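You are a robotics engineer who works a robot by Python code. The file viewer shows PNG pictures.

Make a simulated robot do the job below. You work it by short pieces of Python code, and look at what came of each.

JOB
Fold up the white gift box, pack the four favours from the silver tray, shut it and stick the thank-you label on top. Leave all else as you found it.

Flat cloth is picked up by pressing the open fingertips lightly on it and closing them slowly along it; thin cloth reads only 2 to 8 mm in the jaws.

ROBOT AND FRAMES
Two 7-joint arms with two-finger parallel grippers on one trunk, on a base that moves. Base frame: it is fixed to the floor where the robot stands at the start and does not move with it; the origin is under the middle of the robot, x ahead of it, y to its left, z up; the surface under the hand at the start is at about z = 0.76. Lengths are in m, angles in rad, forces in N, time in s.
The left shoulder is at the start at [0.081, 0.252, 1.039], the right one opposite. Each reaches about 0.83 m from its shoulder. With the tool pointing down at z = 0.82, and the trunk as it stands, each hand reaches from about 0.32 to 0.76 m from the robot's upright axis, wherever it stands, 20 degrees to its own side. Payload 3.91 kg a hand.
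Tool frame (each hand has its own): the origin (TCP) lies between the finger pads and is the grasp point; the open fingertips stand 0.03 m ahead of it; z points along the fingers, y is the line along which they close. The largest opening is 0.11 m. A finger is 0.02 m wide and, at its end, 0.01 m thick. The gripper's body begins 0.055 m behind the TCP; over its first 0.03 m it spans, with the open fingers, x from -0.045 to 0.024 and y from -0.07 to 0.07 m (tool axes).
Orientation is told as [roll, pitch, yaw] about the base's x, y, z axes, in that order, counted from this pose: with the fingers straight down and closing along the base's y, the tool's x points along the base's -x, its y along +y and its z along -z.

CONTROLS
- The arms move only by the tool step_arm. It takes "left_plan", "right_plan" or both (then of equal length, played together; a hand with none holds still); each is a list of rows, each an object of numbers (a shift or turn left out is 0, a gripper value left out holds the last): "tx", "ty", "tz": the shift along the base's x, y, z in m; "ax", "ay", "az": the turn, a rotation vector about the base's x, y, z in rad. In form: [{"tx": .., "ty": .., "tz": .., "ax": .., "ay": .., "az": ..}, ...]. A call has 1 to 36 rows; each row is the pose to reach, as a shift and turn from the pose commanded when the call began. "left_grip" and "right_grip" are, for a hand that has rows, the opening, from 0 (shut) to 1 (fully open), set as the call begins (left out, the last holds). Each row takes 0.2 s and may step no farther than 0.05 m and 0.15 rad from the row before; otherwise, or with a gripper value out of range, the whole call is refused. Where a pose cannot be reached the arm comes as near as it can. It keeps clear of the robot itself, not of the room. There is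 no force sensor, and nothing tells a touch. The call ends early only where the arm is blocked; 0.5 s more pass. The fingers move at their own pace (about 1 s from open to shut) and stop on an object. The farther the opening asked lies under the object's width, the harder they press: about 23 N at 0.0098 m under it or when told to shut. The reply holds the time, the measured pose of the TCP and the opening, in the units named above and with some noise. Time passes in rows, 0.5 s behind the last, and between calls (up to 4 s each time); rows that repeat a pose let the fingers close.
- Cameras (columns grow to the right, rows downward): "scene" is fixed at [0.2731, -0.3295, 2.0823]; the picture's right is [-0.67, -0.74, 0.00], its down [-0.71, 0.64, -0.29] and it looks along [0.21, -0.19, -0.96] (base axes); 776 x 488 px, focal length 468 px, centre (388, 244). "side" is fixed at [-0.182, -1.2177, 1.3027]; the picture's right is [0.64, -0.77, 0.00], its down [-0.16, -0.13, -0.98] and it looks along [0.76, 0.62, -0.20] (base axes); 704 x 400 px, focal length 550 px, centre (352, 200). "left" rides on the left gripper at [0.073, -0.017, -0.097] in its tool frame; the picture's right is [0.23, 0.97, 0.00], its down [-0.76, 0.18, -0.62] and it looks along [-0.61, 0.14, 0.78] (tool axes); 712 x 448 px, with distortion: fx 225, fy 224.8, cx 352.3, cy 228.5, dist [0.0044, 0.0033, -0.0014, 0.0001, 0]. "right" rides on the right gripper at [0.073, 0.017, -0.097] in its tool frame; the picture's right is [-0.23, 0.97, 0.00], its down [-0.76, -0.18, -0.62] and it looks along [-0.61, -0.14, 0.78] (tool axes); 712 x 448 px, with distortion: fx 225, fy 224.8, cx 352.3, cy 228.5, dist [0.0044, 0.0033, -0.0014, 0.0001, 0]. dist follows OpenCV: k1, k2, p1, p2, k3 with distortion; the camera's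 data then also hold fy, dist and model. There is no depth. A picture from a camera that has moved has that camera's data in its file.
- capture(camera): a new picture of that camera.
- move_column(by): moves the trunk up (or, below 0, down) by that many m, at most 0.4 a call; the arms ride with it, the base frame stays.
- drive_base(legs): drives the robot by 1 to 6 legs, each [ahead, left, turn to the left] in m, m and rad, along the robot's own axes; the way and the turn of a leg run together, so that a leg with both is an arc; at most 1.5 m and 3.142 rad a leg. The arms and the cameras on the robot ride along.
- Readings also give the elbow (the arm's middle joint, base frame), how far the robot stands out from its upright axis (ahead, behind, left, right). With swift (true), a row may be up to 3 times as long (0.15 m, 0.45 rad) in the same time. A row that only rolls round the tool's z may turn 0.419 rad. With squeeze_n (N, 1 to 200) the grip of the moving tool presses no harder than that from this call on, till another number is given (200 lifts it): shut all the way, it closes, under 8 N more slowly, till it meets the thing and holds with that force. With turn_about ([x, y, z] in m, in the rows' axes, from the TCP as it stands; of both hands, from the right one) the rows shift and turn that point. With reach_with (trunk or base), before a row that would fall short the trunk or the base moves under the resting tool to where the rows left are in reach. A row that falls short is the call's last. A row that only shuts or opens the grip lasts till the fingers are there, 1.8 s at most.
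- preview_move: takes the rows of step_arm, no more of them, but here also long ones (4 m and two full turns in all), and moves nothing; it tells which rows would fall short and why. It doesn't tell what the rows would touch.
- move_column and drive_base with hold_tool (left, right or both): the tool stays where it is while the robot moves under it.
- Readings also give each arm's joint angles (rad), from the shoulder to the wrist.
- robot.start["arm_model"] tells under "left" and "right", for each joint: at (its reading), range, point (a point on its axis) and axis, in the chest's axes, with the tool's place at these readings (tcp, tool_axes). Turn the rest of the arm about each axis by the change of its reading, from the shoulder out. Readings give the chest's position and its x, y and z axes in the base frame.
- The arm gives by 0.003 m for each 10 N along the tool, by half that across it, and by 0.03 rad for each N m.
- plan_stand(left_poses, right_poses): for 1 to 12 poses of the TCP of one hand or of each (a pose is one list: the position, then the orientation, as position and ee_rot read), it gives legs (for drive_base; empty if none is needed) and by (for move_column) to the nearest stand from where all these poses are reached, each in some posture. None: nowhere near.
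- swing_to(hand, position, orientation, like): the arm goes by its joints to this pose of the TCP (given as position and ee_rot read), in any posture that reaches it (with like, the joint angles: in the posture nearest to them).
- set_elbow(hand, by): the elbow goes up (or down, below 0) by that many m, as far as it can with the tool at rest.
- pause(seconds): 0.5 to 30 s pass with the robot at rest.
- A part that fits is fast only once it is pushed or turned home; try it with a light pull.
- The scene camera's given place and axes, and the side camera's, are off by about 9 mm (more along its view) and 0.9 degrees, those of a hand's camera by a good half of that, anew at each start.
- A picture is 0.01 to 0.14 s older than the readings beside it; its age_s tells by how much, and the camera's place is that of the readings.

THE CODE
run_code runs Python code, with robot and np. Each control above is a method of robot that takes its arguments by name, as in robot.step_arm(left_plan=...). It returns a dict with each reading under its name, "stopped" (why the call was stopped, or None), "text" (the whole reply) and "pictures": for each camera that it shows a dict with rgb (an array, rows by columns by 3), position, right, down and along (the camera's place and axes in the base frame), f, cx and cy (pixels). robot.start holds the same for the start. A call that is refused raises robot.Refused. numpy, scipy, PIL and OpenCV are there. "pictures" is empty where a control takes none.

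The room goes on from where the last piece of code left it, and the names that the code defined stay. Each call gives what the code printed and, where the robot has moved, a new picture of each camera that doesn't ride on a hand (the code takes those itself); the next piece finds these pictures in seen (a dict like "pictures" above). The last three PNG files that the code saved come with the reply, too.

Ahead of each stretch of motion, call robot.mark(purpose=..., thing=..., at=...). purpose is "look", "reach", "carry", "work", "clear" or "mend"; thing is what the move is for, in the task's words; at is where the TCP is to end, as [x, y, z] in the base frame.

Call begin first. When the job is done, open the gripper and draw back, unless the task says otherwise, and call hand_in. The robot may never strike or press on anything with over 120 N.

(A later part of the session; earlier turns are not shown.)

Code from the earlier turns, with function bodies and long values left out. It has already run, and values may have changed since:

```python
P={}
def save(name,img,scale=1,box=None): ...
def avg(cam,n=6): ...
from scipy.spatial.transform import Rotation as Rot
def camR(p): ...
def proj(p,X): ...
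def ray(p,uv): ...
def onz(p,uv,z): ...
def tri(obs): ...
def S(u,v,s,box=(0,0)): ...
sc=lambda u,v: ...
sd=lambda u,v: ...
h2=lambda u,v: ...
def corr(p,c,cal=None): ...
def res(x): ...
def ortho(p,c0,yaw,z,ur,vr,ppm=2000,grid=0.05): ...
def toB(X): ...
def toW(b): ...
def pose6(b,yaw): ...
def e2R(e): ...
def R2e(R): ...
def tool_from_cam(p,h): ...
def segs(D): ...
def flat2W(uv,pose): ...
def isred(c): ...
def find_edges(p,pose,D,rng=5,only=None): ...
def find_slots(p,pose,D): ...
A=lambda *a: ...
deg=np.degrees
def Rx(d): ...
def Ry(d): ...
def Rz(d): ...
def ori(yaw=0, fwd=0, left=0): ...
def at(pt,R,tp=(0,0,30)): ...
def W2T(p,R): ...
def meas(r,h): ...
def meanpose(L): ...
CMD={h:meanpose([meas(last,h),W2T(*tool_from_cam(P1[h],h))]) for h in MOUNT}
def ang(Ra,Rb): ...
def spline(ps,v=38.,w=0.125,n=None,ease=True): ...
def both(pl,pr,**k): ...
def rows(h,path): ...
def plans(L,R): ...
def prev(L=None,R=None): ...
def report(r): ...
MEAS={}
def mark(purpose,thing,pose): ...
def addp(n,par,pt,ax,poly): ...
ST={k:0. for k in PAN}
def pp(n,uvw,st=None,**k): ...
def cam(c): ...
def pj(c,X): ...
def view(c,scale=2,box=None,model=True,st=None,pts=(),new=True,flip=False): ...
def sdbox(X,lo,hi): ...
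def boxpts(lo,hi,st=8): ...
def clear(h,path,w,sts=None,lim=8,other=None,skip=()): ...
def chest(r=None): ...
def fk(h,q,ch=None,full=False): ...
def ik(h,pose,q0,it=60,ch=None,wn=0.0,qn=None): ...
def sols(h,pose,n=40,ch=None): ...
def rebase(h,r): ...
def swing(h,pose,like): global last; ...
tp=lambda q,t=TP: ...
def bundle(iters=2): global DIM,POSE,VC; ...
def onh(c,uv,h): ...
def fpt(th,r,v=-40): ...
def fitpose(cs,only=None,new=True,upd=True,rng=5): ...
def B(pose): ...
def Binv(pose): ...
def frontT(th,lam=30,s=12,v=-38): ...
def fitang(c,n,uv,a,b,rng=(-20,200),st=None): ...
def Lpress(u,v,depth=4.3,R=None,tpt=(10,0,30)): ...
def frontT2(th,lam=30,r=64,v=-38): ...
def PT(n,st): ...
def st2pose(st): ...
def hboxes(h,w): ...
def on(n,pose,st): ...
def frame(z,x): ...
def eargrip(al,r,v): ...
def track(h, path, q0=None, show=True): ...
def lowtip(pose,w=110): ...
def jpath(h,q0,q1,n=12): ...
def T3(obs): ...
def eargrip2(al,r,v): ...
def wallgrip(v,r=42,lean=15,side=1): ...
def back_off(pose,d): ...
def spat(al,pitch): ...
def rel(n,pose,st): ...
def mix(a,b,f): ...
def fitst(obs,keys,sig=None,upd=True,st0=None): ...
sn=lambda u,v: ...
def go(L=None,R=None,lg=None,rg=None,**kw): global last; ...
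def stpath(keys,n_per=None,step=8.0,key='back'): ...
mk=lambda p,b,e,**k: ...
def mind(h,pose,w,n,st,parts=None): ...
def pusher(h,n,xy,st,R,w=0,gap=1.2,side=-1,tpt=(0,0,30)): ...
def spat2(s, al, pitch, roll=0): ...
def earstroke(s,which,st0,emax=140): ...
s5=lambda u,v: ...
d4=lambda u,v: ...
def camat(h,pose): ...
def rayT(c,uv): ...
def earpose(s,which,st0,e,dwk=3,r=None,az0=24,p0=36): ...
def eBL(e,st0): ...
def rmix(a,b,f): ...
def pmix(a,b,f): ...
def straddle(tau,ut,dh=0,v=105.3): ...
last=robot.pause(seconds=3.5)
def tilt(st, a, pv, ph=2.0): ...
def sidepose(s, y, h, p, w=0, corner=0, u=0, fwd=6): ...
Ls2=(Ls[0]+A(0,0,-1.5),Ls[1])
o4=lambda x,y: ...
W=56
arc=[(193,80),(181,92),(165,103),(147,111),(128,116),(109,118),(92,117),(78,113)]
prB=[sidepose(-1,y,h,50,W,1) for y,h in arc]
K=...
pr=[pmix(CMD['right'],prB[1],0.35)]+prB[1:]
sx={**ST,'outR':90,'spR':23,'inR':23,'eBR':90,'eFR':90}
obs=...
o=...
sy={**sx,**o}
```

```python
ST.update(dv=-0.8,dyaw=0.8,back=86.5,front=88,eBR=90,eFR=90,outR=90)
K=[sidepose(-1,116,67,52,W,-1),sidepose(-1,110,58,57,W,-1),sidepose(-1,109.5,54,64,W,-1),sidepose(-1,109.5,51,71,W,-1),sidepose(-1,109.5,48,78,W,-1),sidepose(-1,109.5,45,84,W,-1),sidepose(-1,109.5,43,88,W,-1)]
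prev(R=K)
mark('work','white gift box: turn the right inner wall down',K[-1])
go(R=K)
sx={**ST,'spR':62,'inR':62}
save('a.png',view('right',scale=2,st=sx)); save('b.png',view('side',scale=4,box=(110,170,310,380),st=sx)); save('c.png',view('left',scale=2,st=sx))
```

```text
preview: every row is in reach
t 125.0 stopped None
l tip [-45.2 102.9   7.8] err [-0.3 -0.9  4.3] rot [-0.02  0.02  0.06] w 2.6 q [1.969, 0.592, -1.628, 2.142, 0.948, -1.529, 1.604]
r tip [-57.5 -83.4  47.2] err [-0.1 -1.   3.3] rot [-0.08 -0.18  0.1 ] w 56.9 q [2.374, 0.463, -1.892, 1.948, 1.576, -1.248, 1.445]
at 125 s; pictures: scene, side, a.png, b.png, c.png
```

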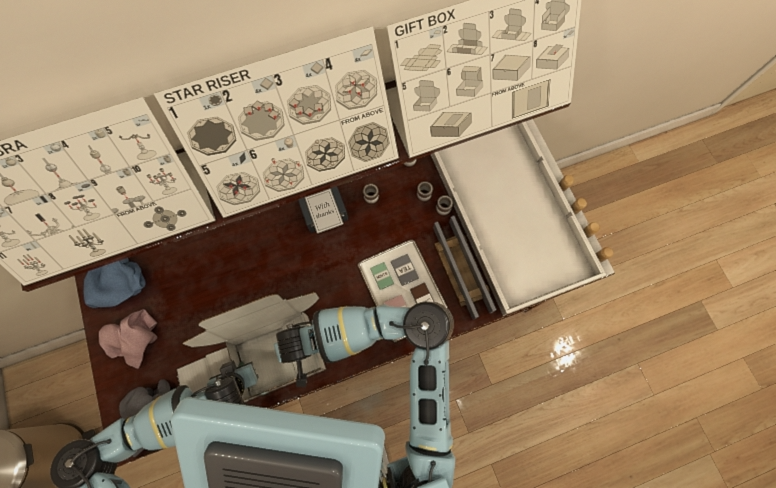

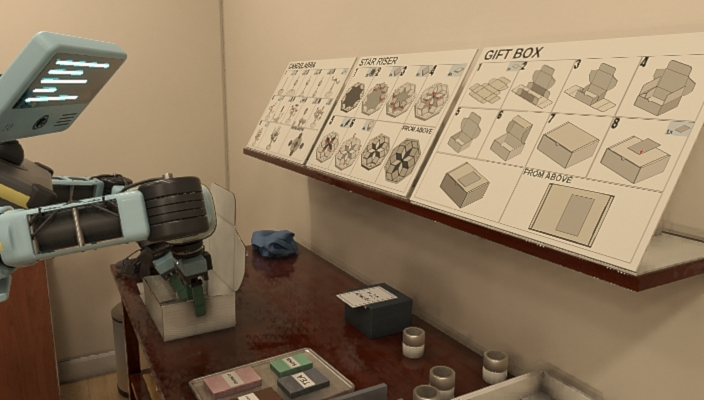

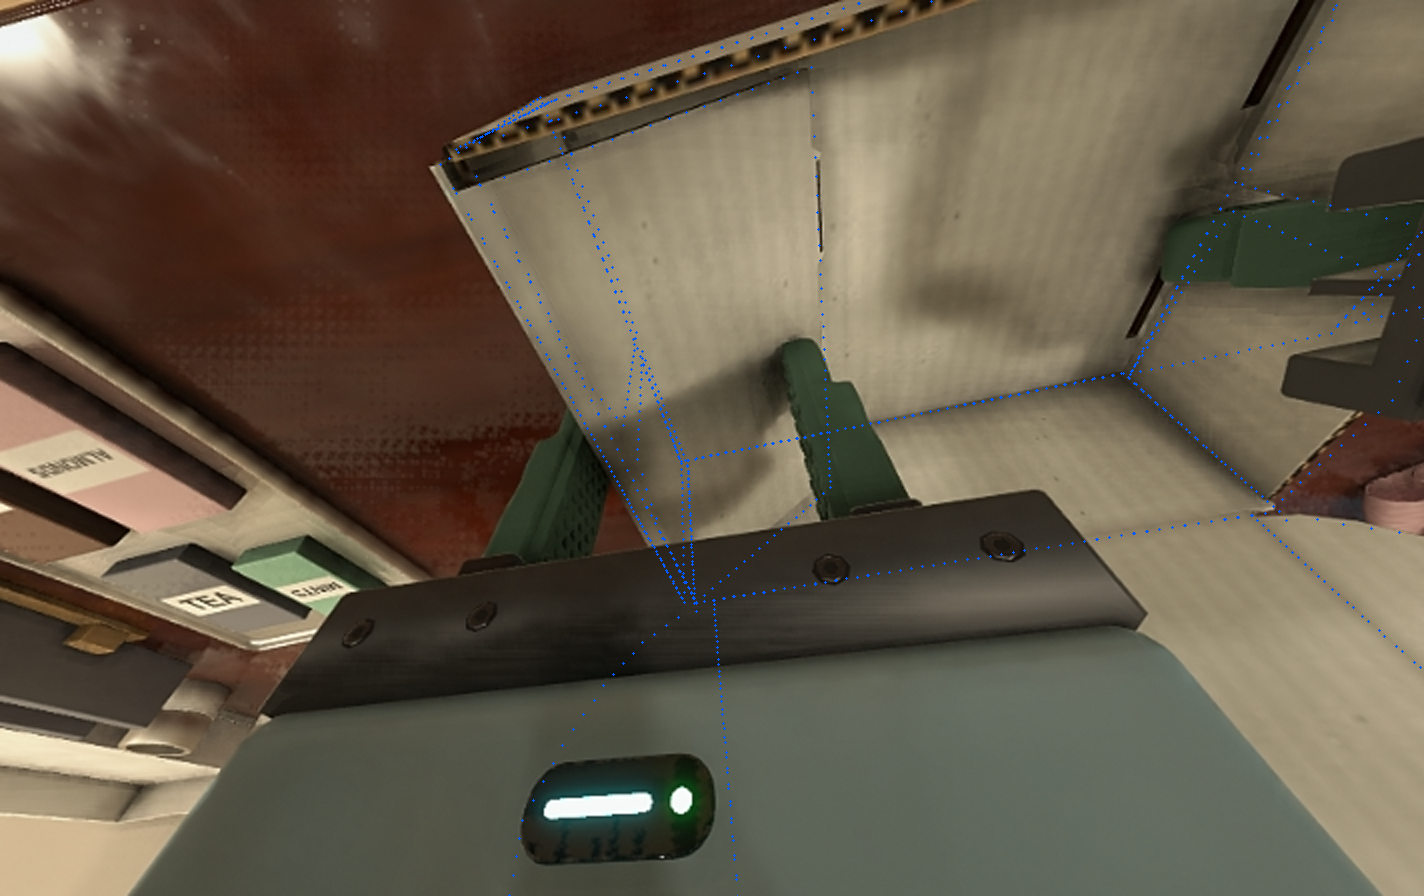

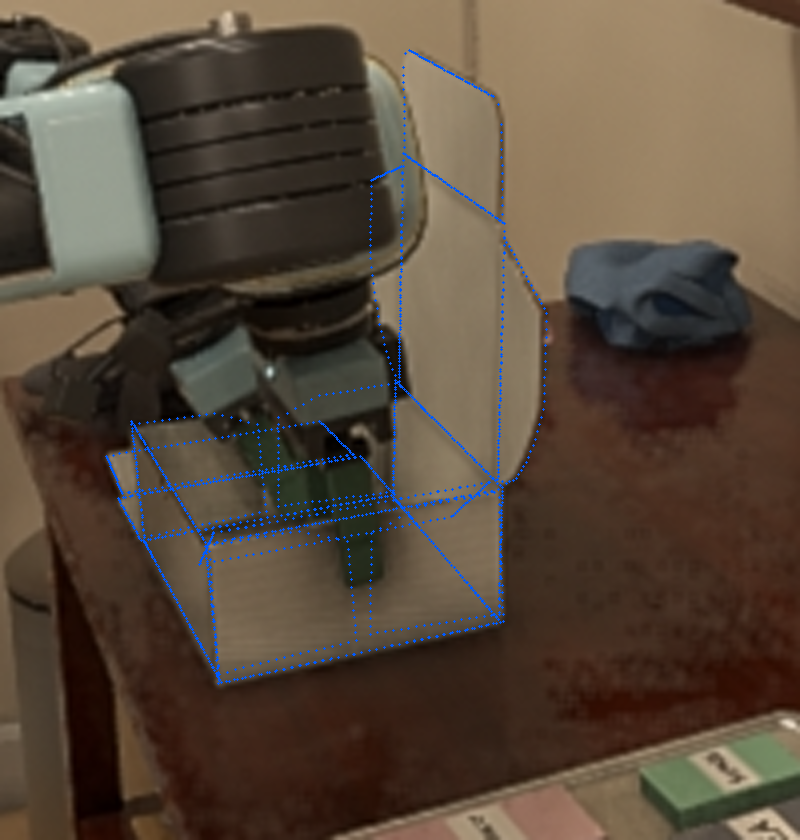

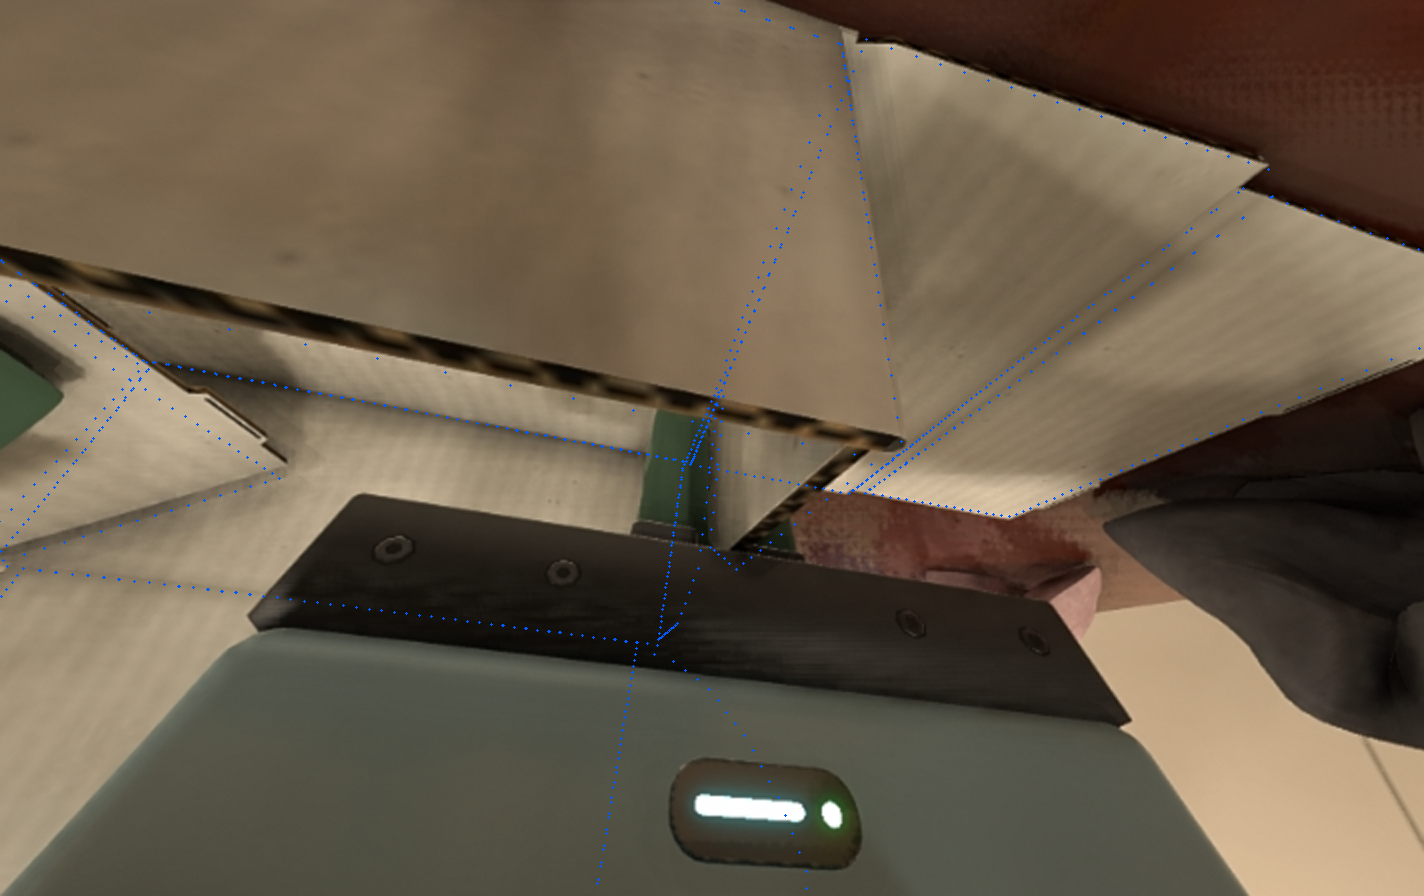

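```python
ks=[(52,40,89.5),(46,35.5,90.3),(39,30.5,90.5),(32,26.5,90.5),(25,23.5,90.5),(18,22,90.3),(12,21,90),(9,21,90)]
pr=[sidepose(-1,109.8,h,p,w,-1) for w,h,p in ks]
prev(R=pr)
mark('work','white gift box: press the right inner wall home',pr[-1])
go(R=pr,rg=0,squeeze_n=8)
sx={**ST,'spR':90,'inR':90}
save('a.png',view('right',scale=2,st=sx)); save('b.png',view('side',scale=4,box=(110,170,310,380),st=sx)); save('c.png',view('left',scale=2,st=sx))
print(last['text'])
```

```text
preview: every row is in reach
t 127.2 stopped None
l tip [-45.2 102.    6.8] err [-0.2 -1.9  3.4] rot [-0.    0.2  -0.01] w 2.5 q [1.969, 0.588, -1.628, 2.14, 0.951, -1.529, 1.606]
r tip [ -57.5 -102.9   22.4] err [-0.3  2.8  1.4] rot [0.62 0.06 0.2 ] w 34.3 q [2.337, 0.503, -1.93, 1.967, 1.517, -1.234, 1.433]
t: 127.2
left_position: [0.5706, -0.0553, 0.7946]
left_ee_rot: [0.001, -0.406, -0.36]
left_gripper_width: 0.0025
left_joint angles: [1.969, 0.588, -1.628, 2.14, 0.951, -1.529, 1.606]
left_elbow: [0.5847, 0.2686, 0.9904]
right_position: [0.4931, -0.245, 0.8116]
right_ee_rot: [0.012, -0.104, -0.357]
right_gripper_width: 0.0343
right_joint angles: [2.337, 0.503, -1.93, 1.967, 1.517, -1.234, 1.433]
right_elbow: [0.3018, -0.477, 1.0935]
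right joints allow a turn about the tool's z of: [1.571, -4.363]
trunk travel left (down, up): [-0.309, 0.205]
robot x, y, heading: [0.0905, 0.0255, -0.384]
stands out: [0.512, 0.315, 0.474, 0.458]
chest position: [0.1495, 0.0013, 1.0575]
chest axes: [[0.776, -0.3137, -0.5471], [0.3746, 0.9272, -0.0002], [0.5074, -0.2048, 0.837]]
at 128 s; pictures: scene, side, a.png, b.png, c.png
```

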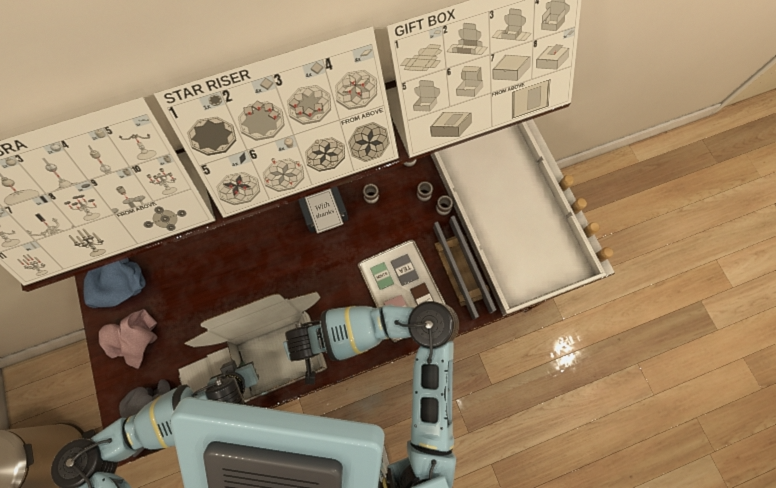

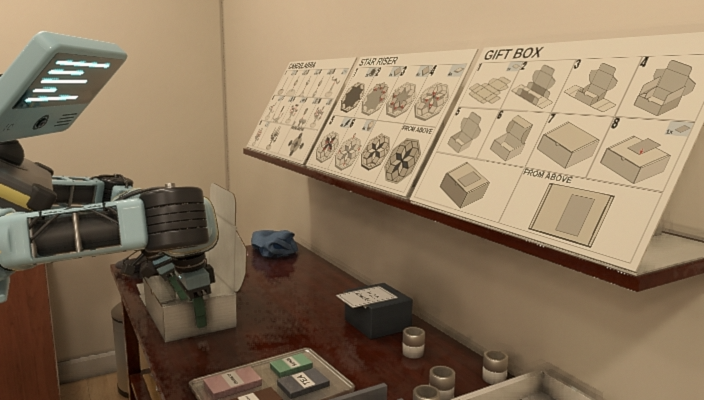

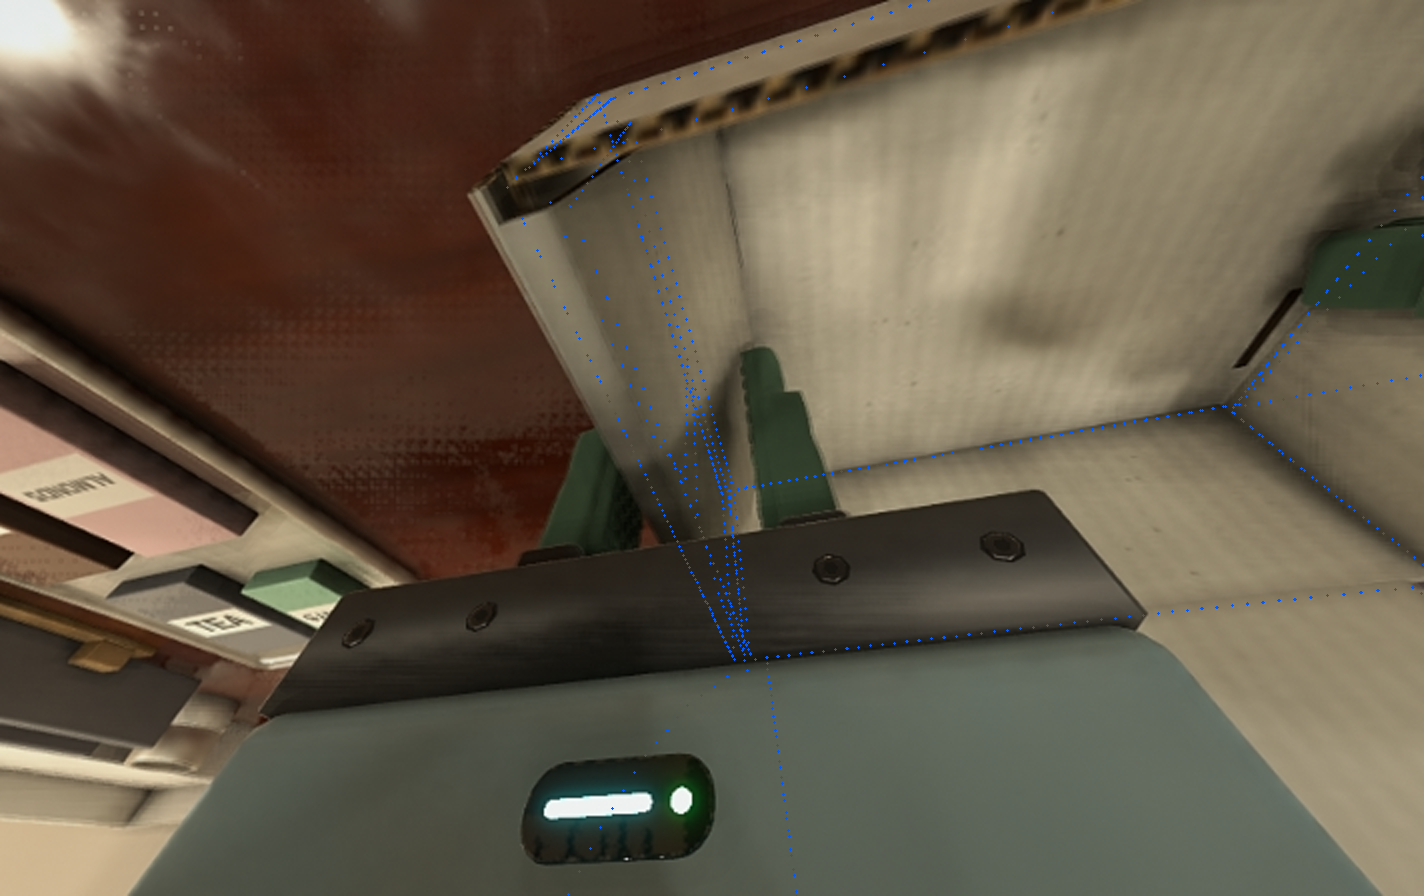

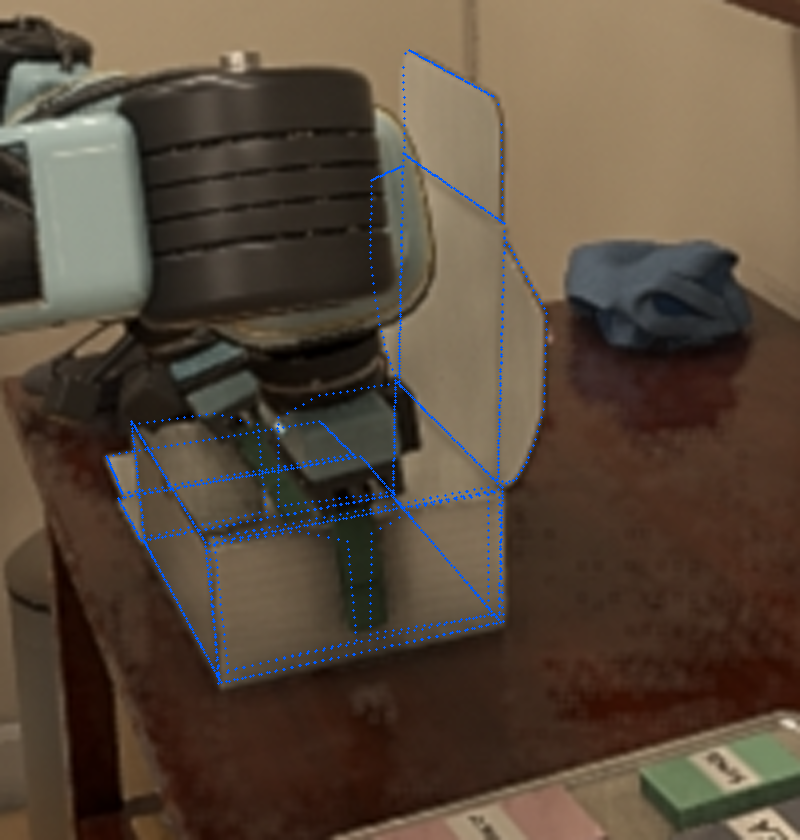

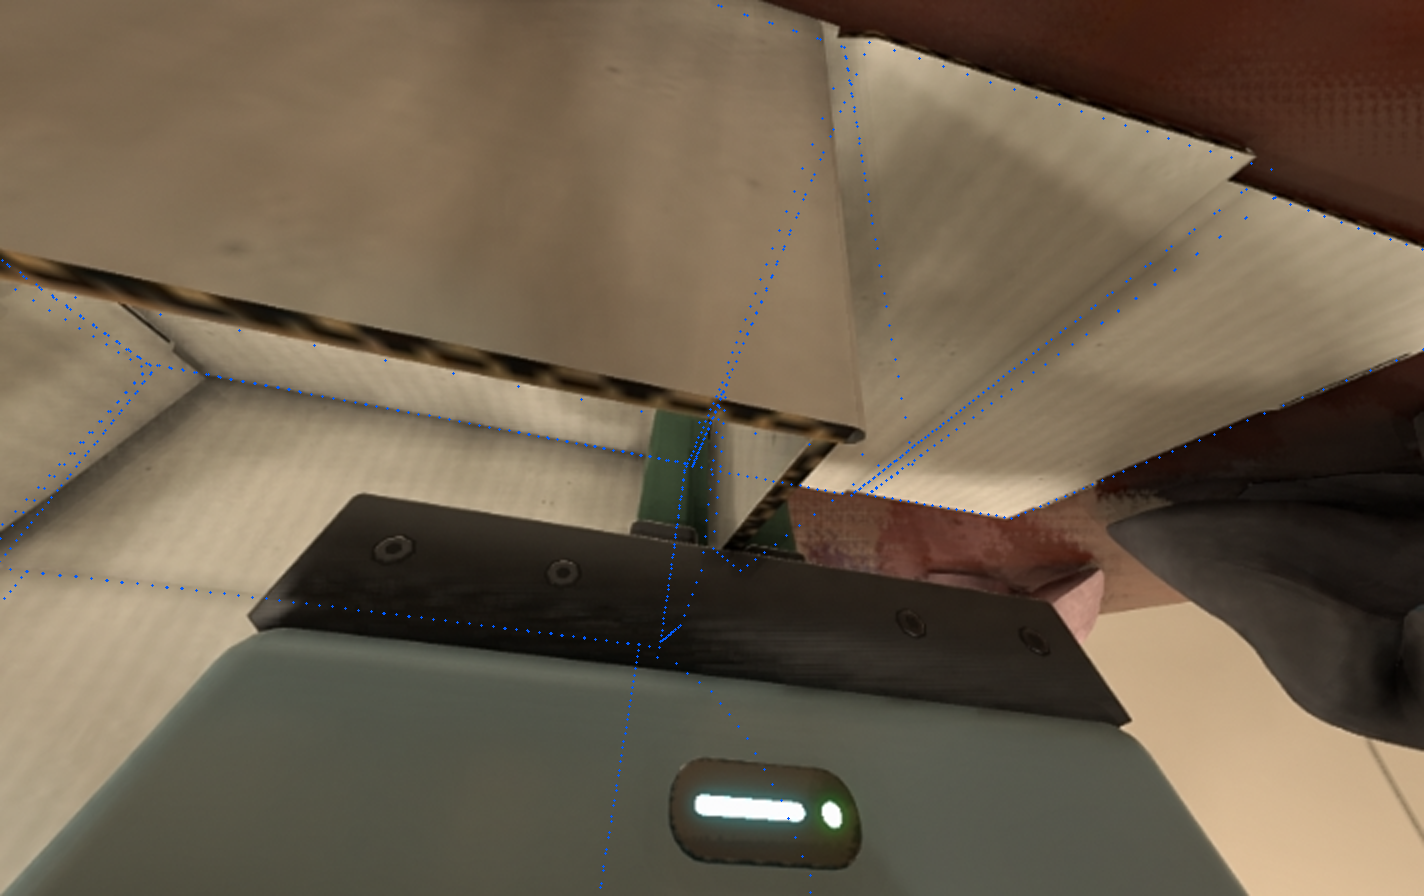

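```python
r=robot.capture(camera='right'); print({k:v for k,v in r.items() if k not in('pictures','text')})
P['right']=avg('right',6); P['left']=avg('left',6)
save('a.png',view('right',scale=5,box=(210,30,450,290),st=sx,new=False,model=False)); save('c.png',view('left',scale=7,box=(0,120,160,280),st=sx,new=False,model=False))
save('b.png',view('scene',scale=6,box=(200,290,350,410),st=sx))
```

```text
{'stopped': None, 'taken': ''}
at 128 s; pictures: a.png, c.png, b.png
```

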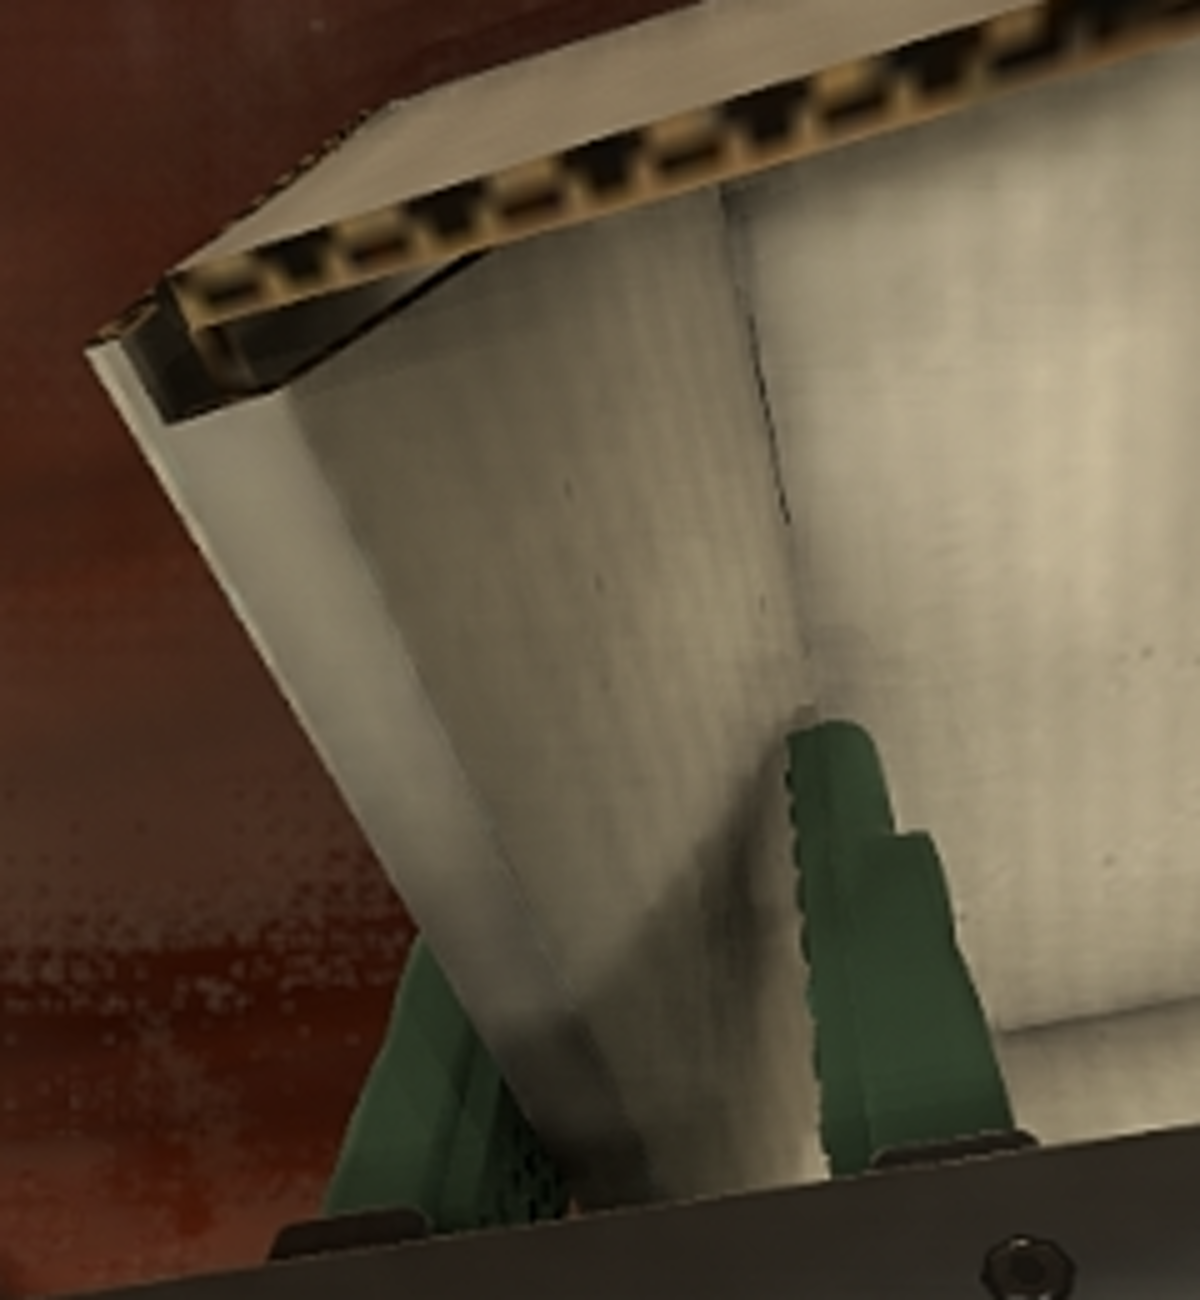

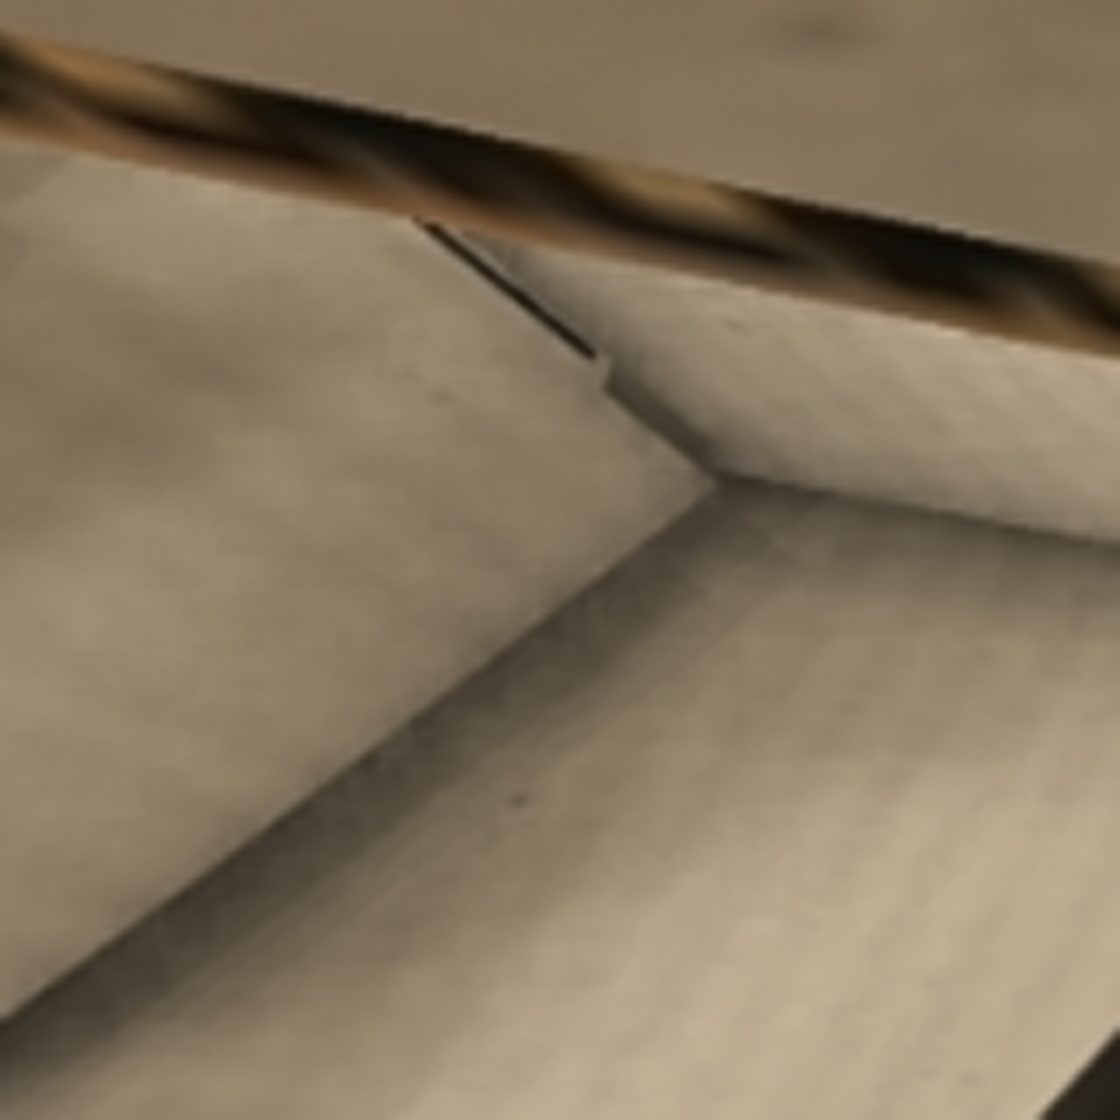

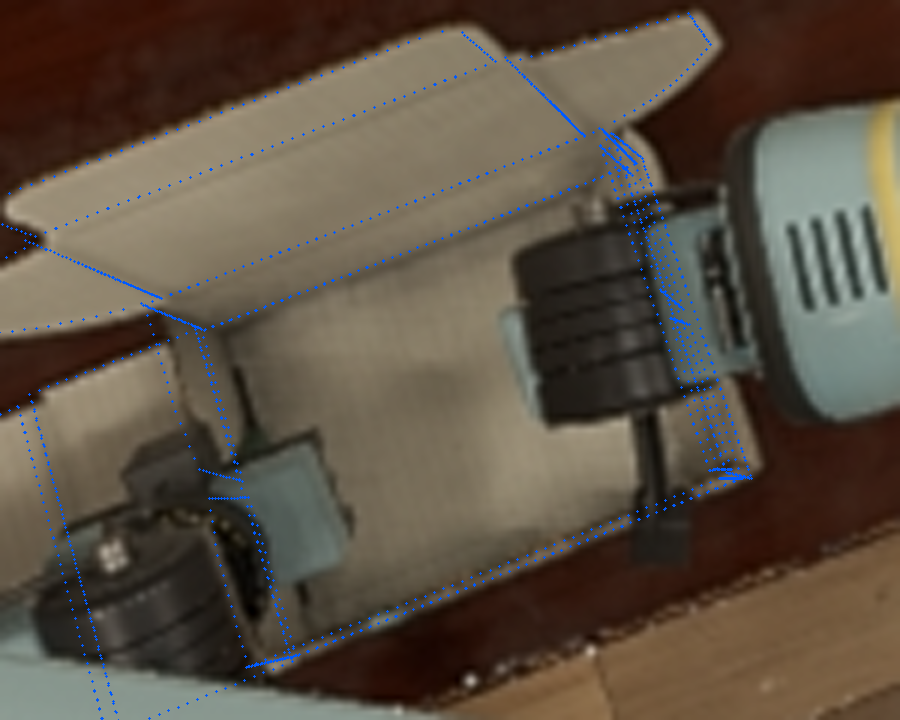

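```python
r5=lambda x,y:S(x,y,5,(210,30)); l7=lambda x,y:S(x,y,7,(0,120))
t=1.15
obs=[('right','outR',(-78,-187.5,-t),r5(85,350)),('right','spR',[(-74.5,-194,-t),(74.5,-194,-t)],r5(290,395)),('right','spR',[(-74.5,-194,-t),(74.5,-194,-t)],r5(570,1000)),
('right','outR',[(-78,-187.5,-t),(78,-187.5,-t)],r5(420,930)),
('right','front',(-155,-106,-t),r5(168,274)),('right','front',(-76.5,-105,-t),r5(392,103)),
('right','inR',[(-71.4,-269.3,-t),(71.4,-269.3,-t)],r5(800,640)),('right','inR',[(-71.4,-269.3,-t),(71.4,-269.3,-t)],r5(725,210)),
('left','inR',(71.4,-269.3,-t),l7(720,483)),('left','inR',[(71.4,-269.3,-t),(74.3,-194,-t)],l7(0,1022)),
('right','base',(76.5,105,.9),S(1232,404,2)),('left','front',(-155,106),S(864,436,2)),('left','base',(-76.5,105,0),S(821,22,2)),('left','outL',(-78,187.5,.9),S(1254,154,2)),('left','inL',(71.4,269.3,.9),S(1004,518,2))]
o=fitst(obs,['outR','spR','inR','du','dv','dyaw','front','roll'],sig={'spR':8,'inR':8,'roll':.5},st0={**ST,'spR':82,'inR':82},upd=False)
sy={**ST,**o}
bx=lambda X:np.round((np.atleast_2d(X)-A(sy['du'],sy['dv'],0))@Rz(sy['dyaw']),1)
print(bx(pp('outR',A(0,-187.5,0),sy)),bx(pp('spR',A(0,-194,0),sy)),bx(pp('inR',[A(0,-269.3,0),A(0,-272.8,0)],sy)))
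m=W2T(*tool_from_cam(P['right'],'right')); print(bx(tp(m,(0,0,30))))
save('a.png',view('right',scale=5,box=(210,30,450,290),st=sy,new=False,pts=[tp(m,(10,y,30)) for y in (12,14,16,18)]))
```

```text
{'outR': 90.7, 'spR': 108.4, 'inR': 53.2, 'du': -58.8, 'dv': -6.0, 'dyaw': 1.2, 'front': 88.1, 'roll': -0.4} res [  0.6  -0.8  -1.1  -0.3   0.1 -10.6   0.2   3.1  -1.5   0.4  -1.2   0.2   2.2   2.8 -10.9  -0.    0.6   2.3  -3.9   2.1   0.6  -1.3   0.3  -2.4]
[[   0.  -107.1   80.7]] [[   0.  -101.    78.5]] [[  0.  -78.5   6.6]
 [  0.  -77.5   3.3]]
[[ -0.4 -96.   22.2]]
at 128 s; pictures: a.png
```

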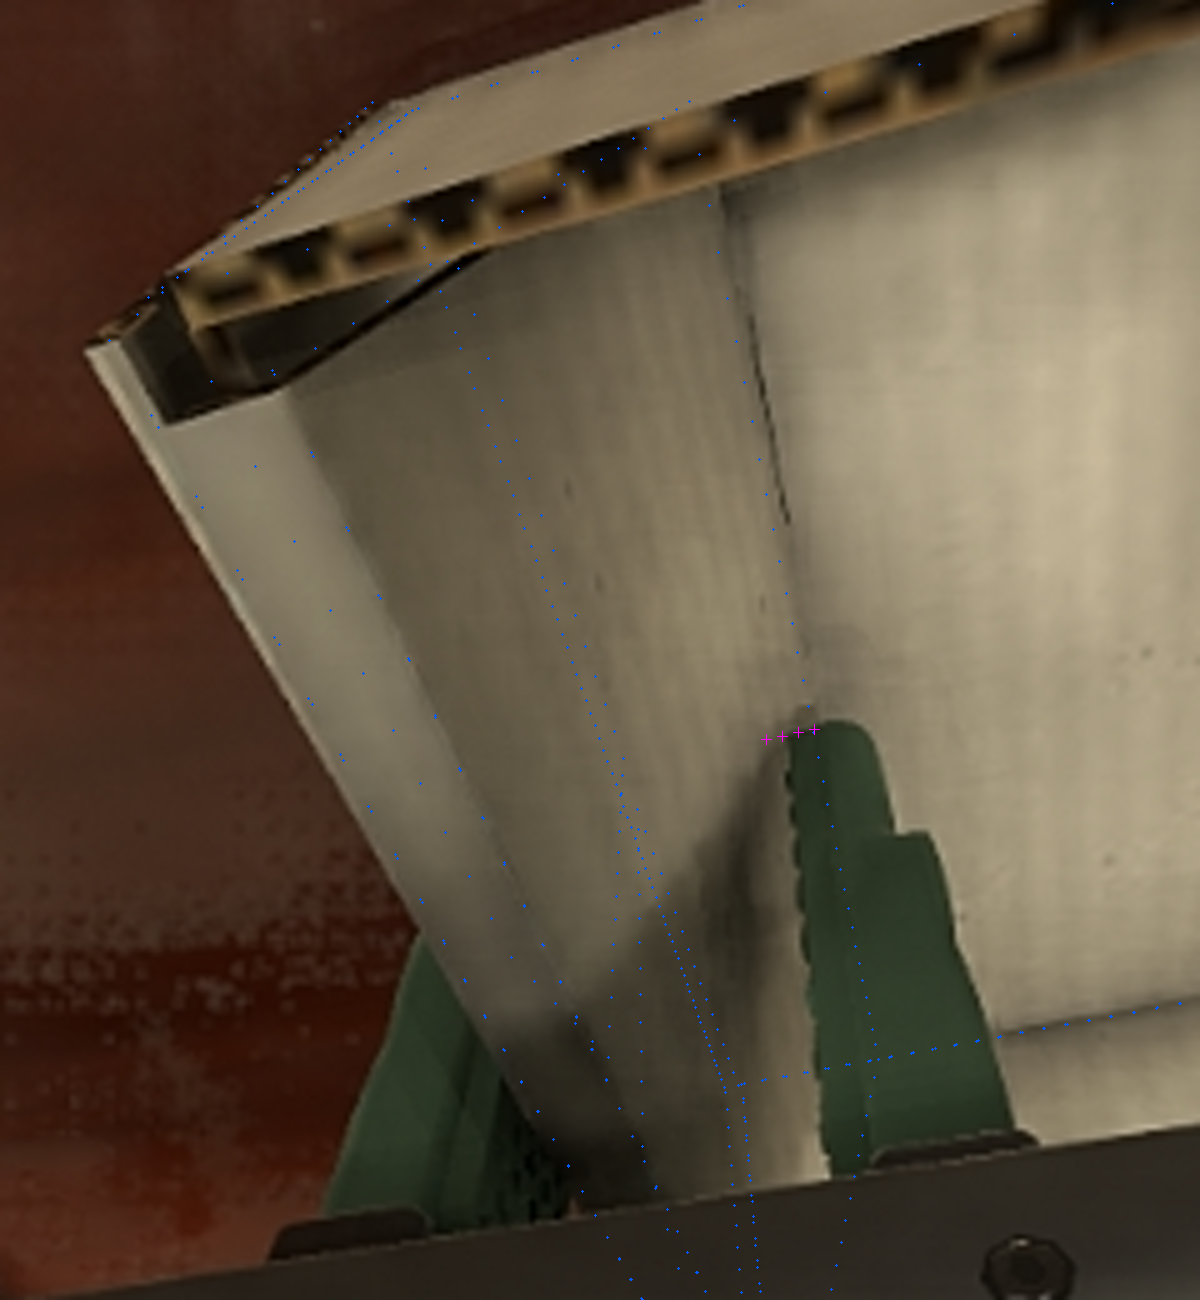

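```python
go(R=[CMD['right']],rg=0,squeeze_n=200)
print(last['text'][:200])
ST.update(dv=-2)
sx={**ST,'spR':90,'inR':90}
save('a.png',view('right',scale=5,box=(210,30,450,290),st=sx)); save('c.png',view('left',scale=2,st=sx))
```

```text
t 129.1 stopped None
l tip [-45.2 101.    7.5] err [-0.1 -2.9  4.1] rot [ 0.02  0.36 -0.06] w 2.7 q [1.969, 0.586, -1.628, 2.138, 0.953, -1.529, 1.604]
r tip [ -57.7 -105.3   23. ] err [-0.5  0.2  2. ] rot [1.19 0.1  0.03] w 20.9 q [2.335, 0.511, -1.923, 1.969, 1.518, -1.232, 1.428]
t: 129.1
left_position: [0.5705, -0.0564, 0.7958]
left_ee_rot: [0.001, -0.403, -0.361]
left_gripper_width: 0.0027
left_joint angles: [1.969, 0.586, -1.628, 2.138, 0.953, -1.529, 1.604]
left_elbow: [0.
at 129 s; pictures: scene, side, a.png, c.png
```

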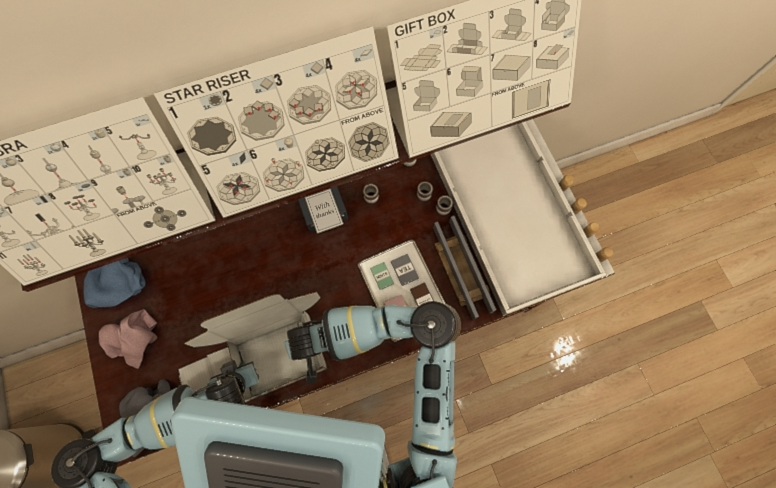

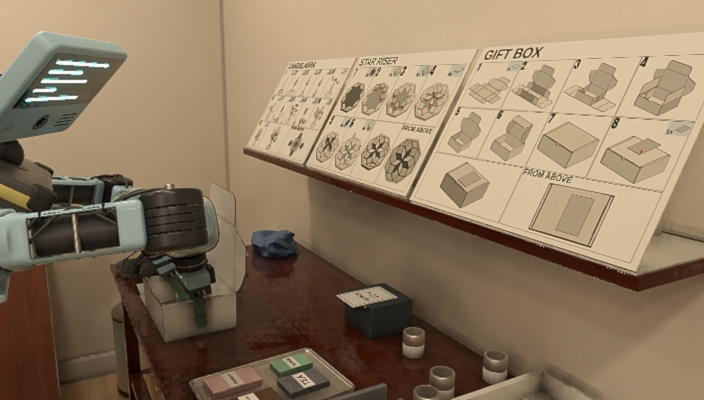

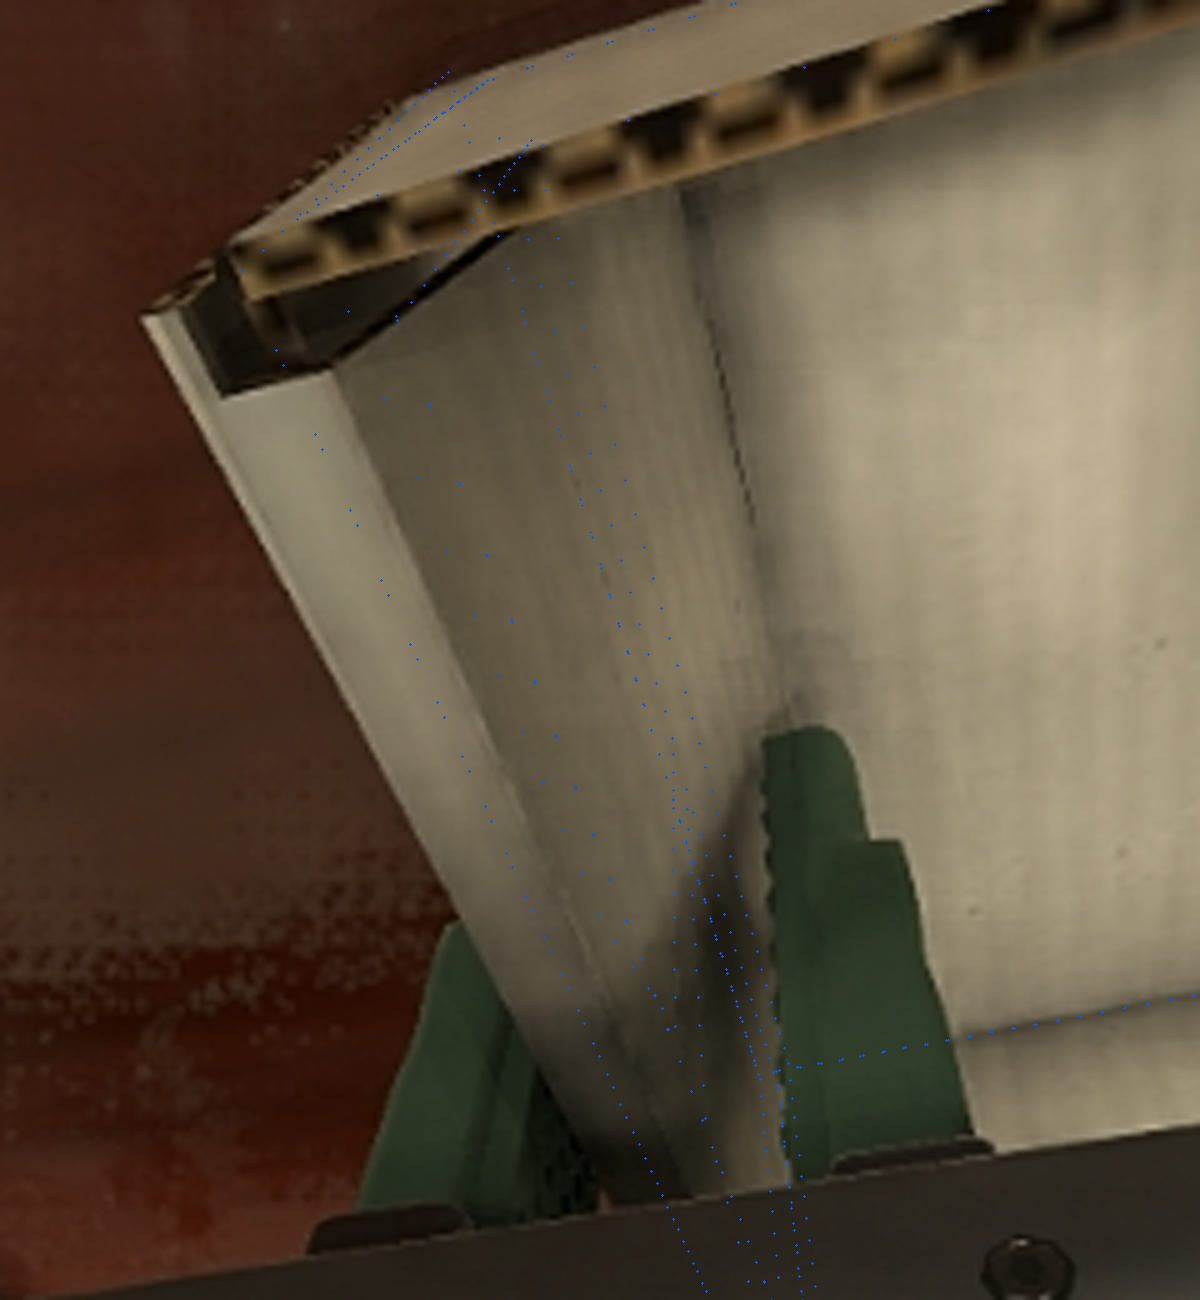

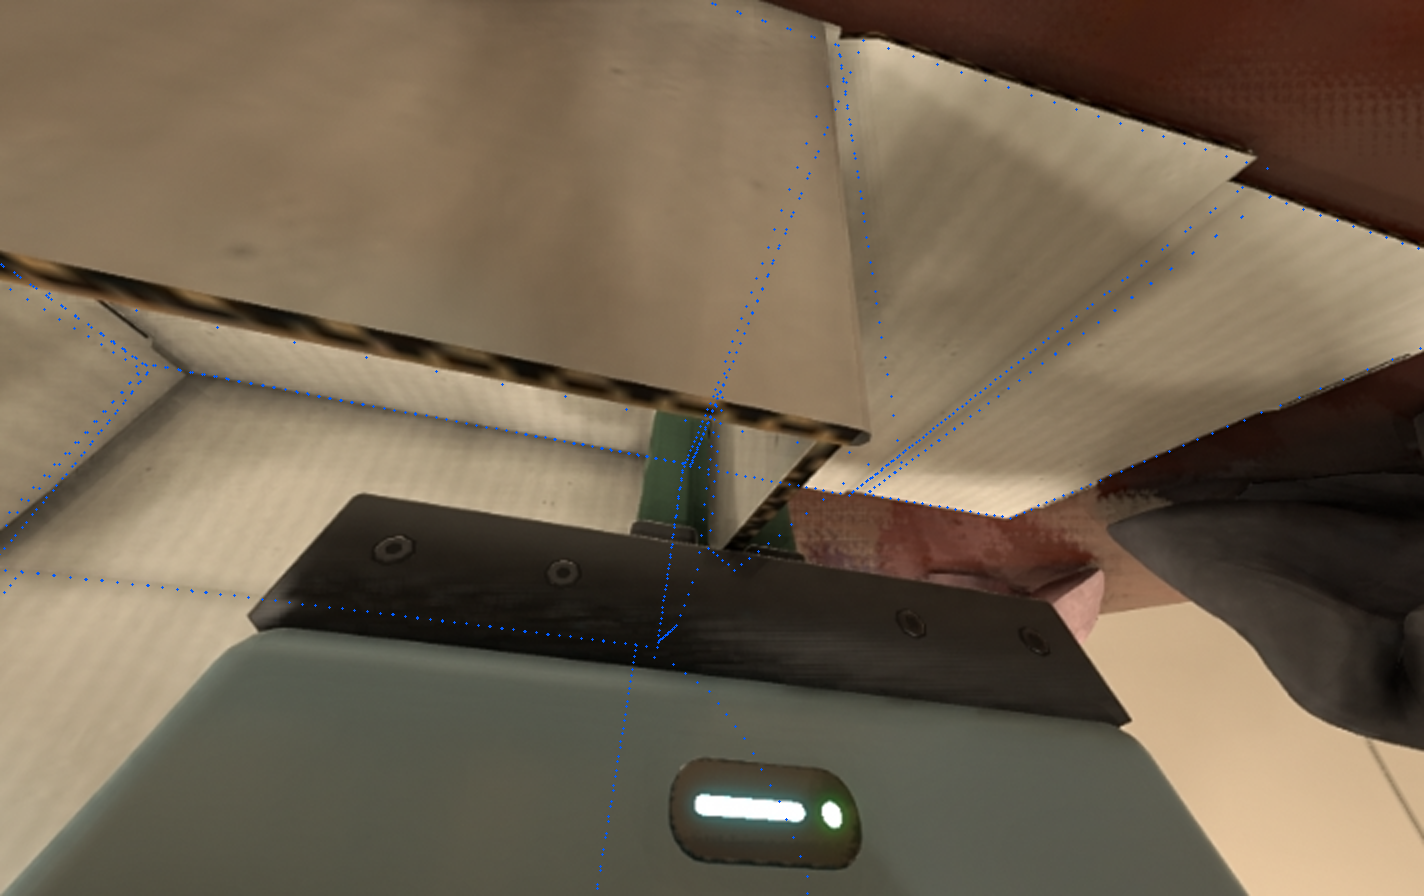

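```python
ST.update(dv=-6.3,dyaw=1.1)
Ls3=(Ls2[0]+A(0,-2.5,-2.0),Ls2[1])
pr=[sidepose(-1,109.8,15,90,24,-1),sidepose(-1,109.8,8.5,90,25.5,-1),sidepose(-1,109.8,6.5,90,25.5,-1)]
print([np.round(tp(p,(0,0,30)),1) for p in pr])
go(L=spline([Ls2,Ls3],n=3),R=pr,rg=26)
save('c.png',view('right',scale=5,box=(210,30,450,290),st=sx,new=False,model=False))
pr=[sidepose(-1,109.8,6.5,90.5,16,-1),sidepose(-1,110.5,6.5,91,9,-1),sidepose(-1,111.3,6.5,91,9,-1)]
print([np.round(tp(p,(0,0,30)),1) for p in pr])
go(R=pr,rg=0)
sx={**ST,'spR':90,'inR':90}
save('a.png',view('right',scale=5,box=(210,30,450,290),st=sx)); save('b.png',view('left',scale=2,st=sx))
```

```text
[array([ -56.7, -104.1,   15. ]), array([ -56.7, -103.3,    8.5]), array([ -56.7, -103.3,    6.5])]
t 130.0 stopped None
l tip [-45.8 100.7   6.6] err [-0.7 -0.7  5.2] rot [0.02 0.36 0.07] w 2.5 q [1.957, 0.581, -1.635, 2.129, 0.944, -1.522, 1.606]
r tip [ -56.9 -102.4    9.5] err [-0.2  0.7  3. ] rot [ 0.41 -0.11 -0.17] w 27.6 q [2.306, 0.483, -1.955, 1.946, 1.482, -1.211, 1.443]
[array([ -56.6, -108.1,    6.4]), array([ -56.6, -112.3,    6.4]), array([ -56.5, -113.1,    6.4])]
t 131.1 stopped None
l tip [-45.8 100.5   6.6] err [-0.8 -0.9  5.2] rot [0.03 0.36 0.07] w 2.5 q [1.957, 0.579, -1.634, 2.128, 0.944, -1.522, 1.606]
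r tip [ -57.5 -112.     9.6] err [-1.   0.8  3.2] rot [ 0.61 -0.07  0.09] w 9.3 q [2.309, 0.501, -1.958, 1.955, 1.48, -1.222, 1.428]
at 131 s; pictures: scene, side, c.png, a.png, b.png
```

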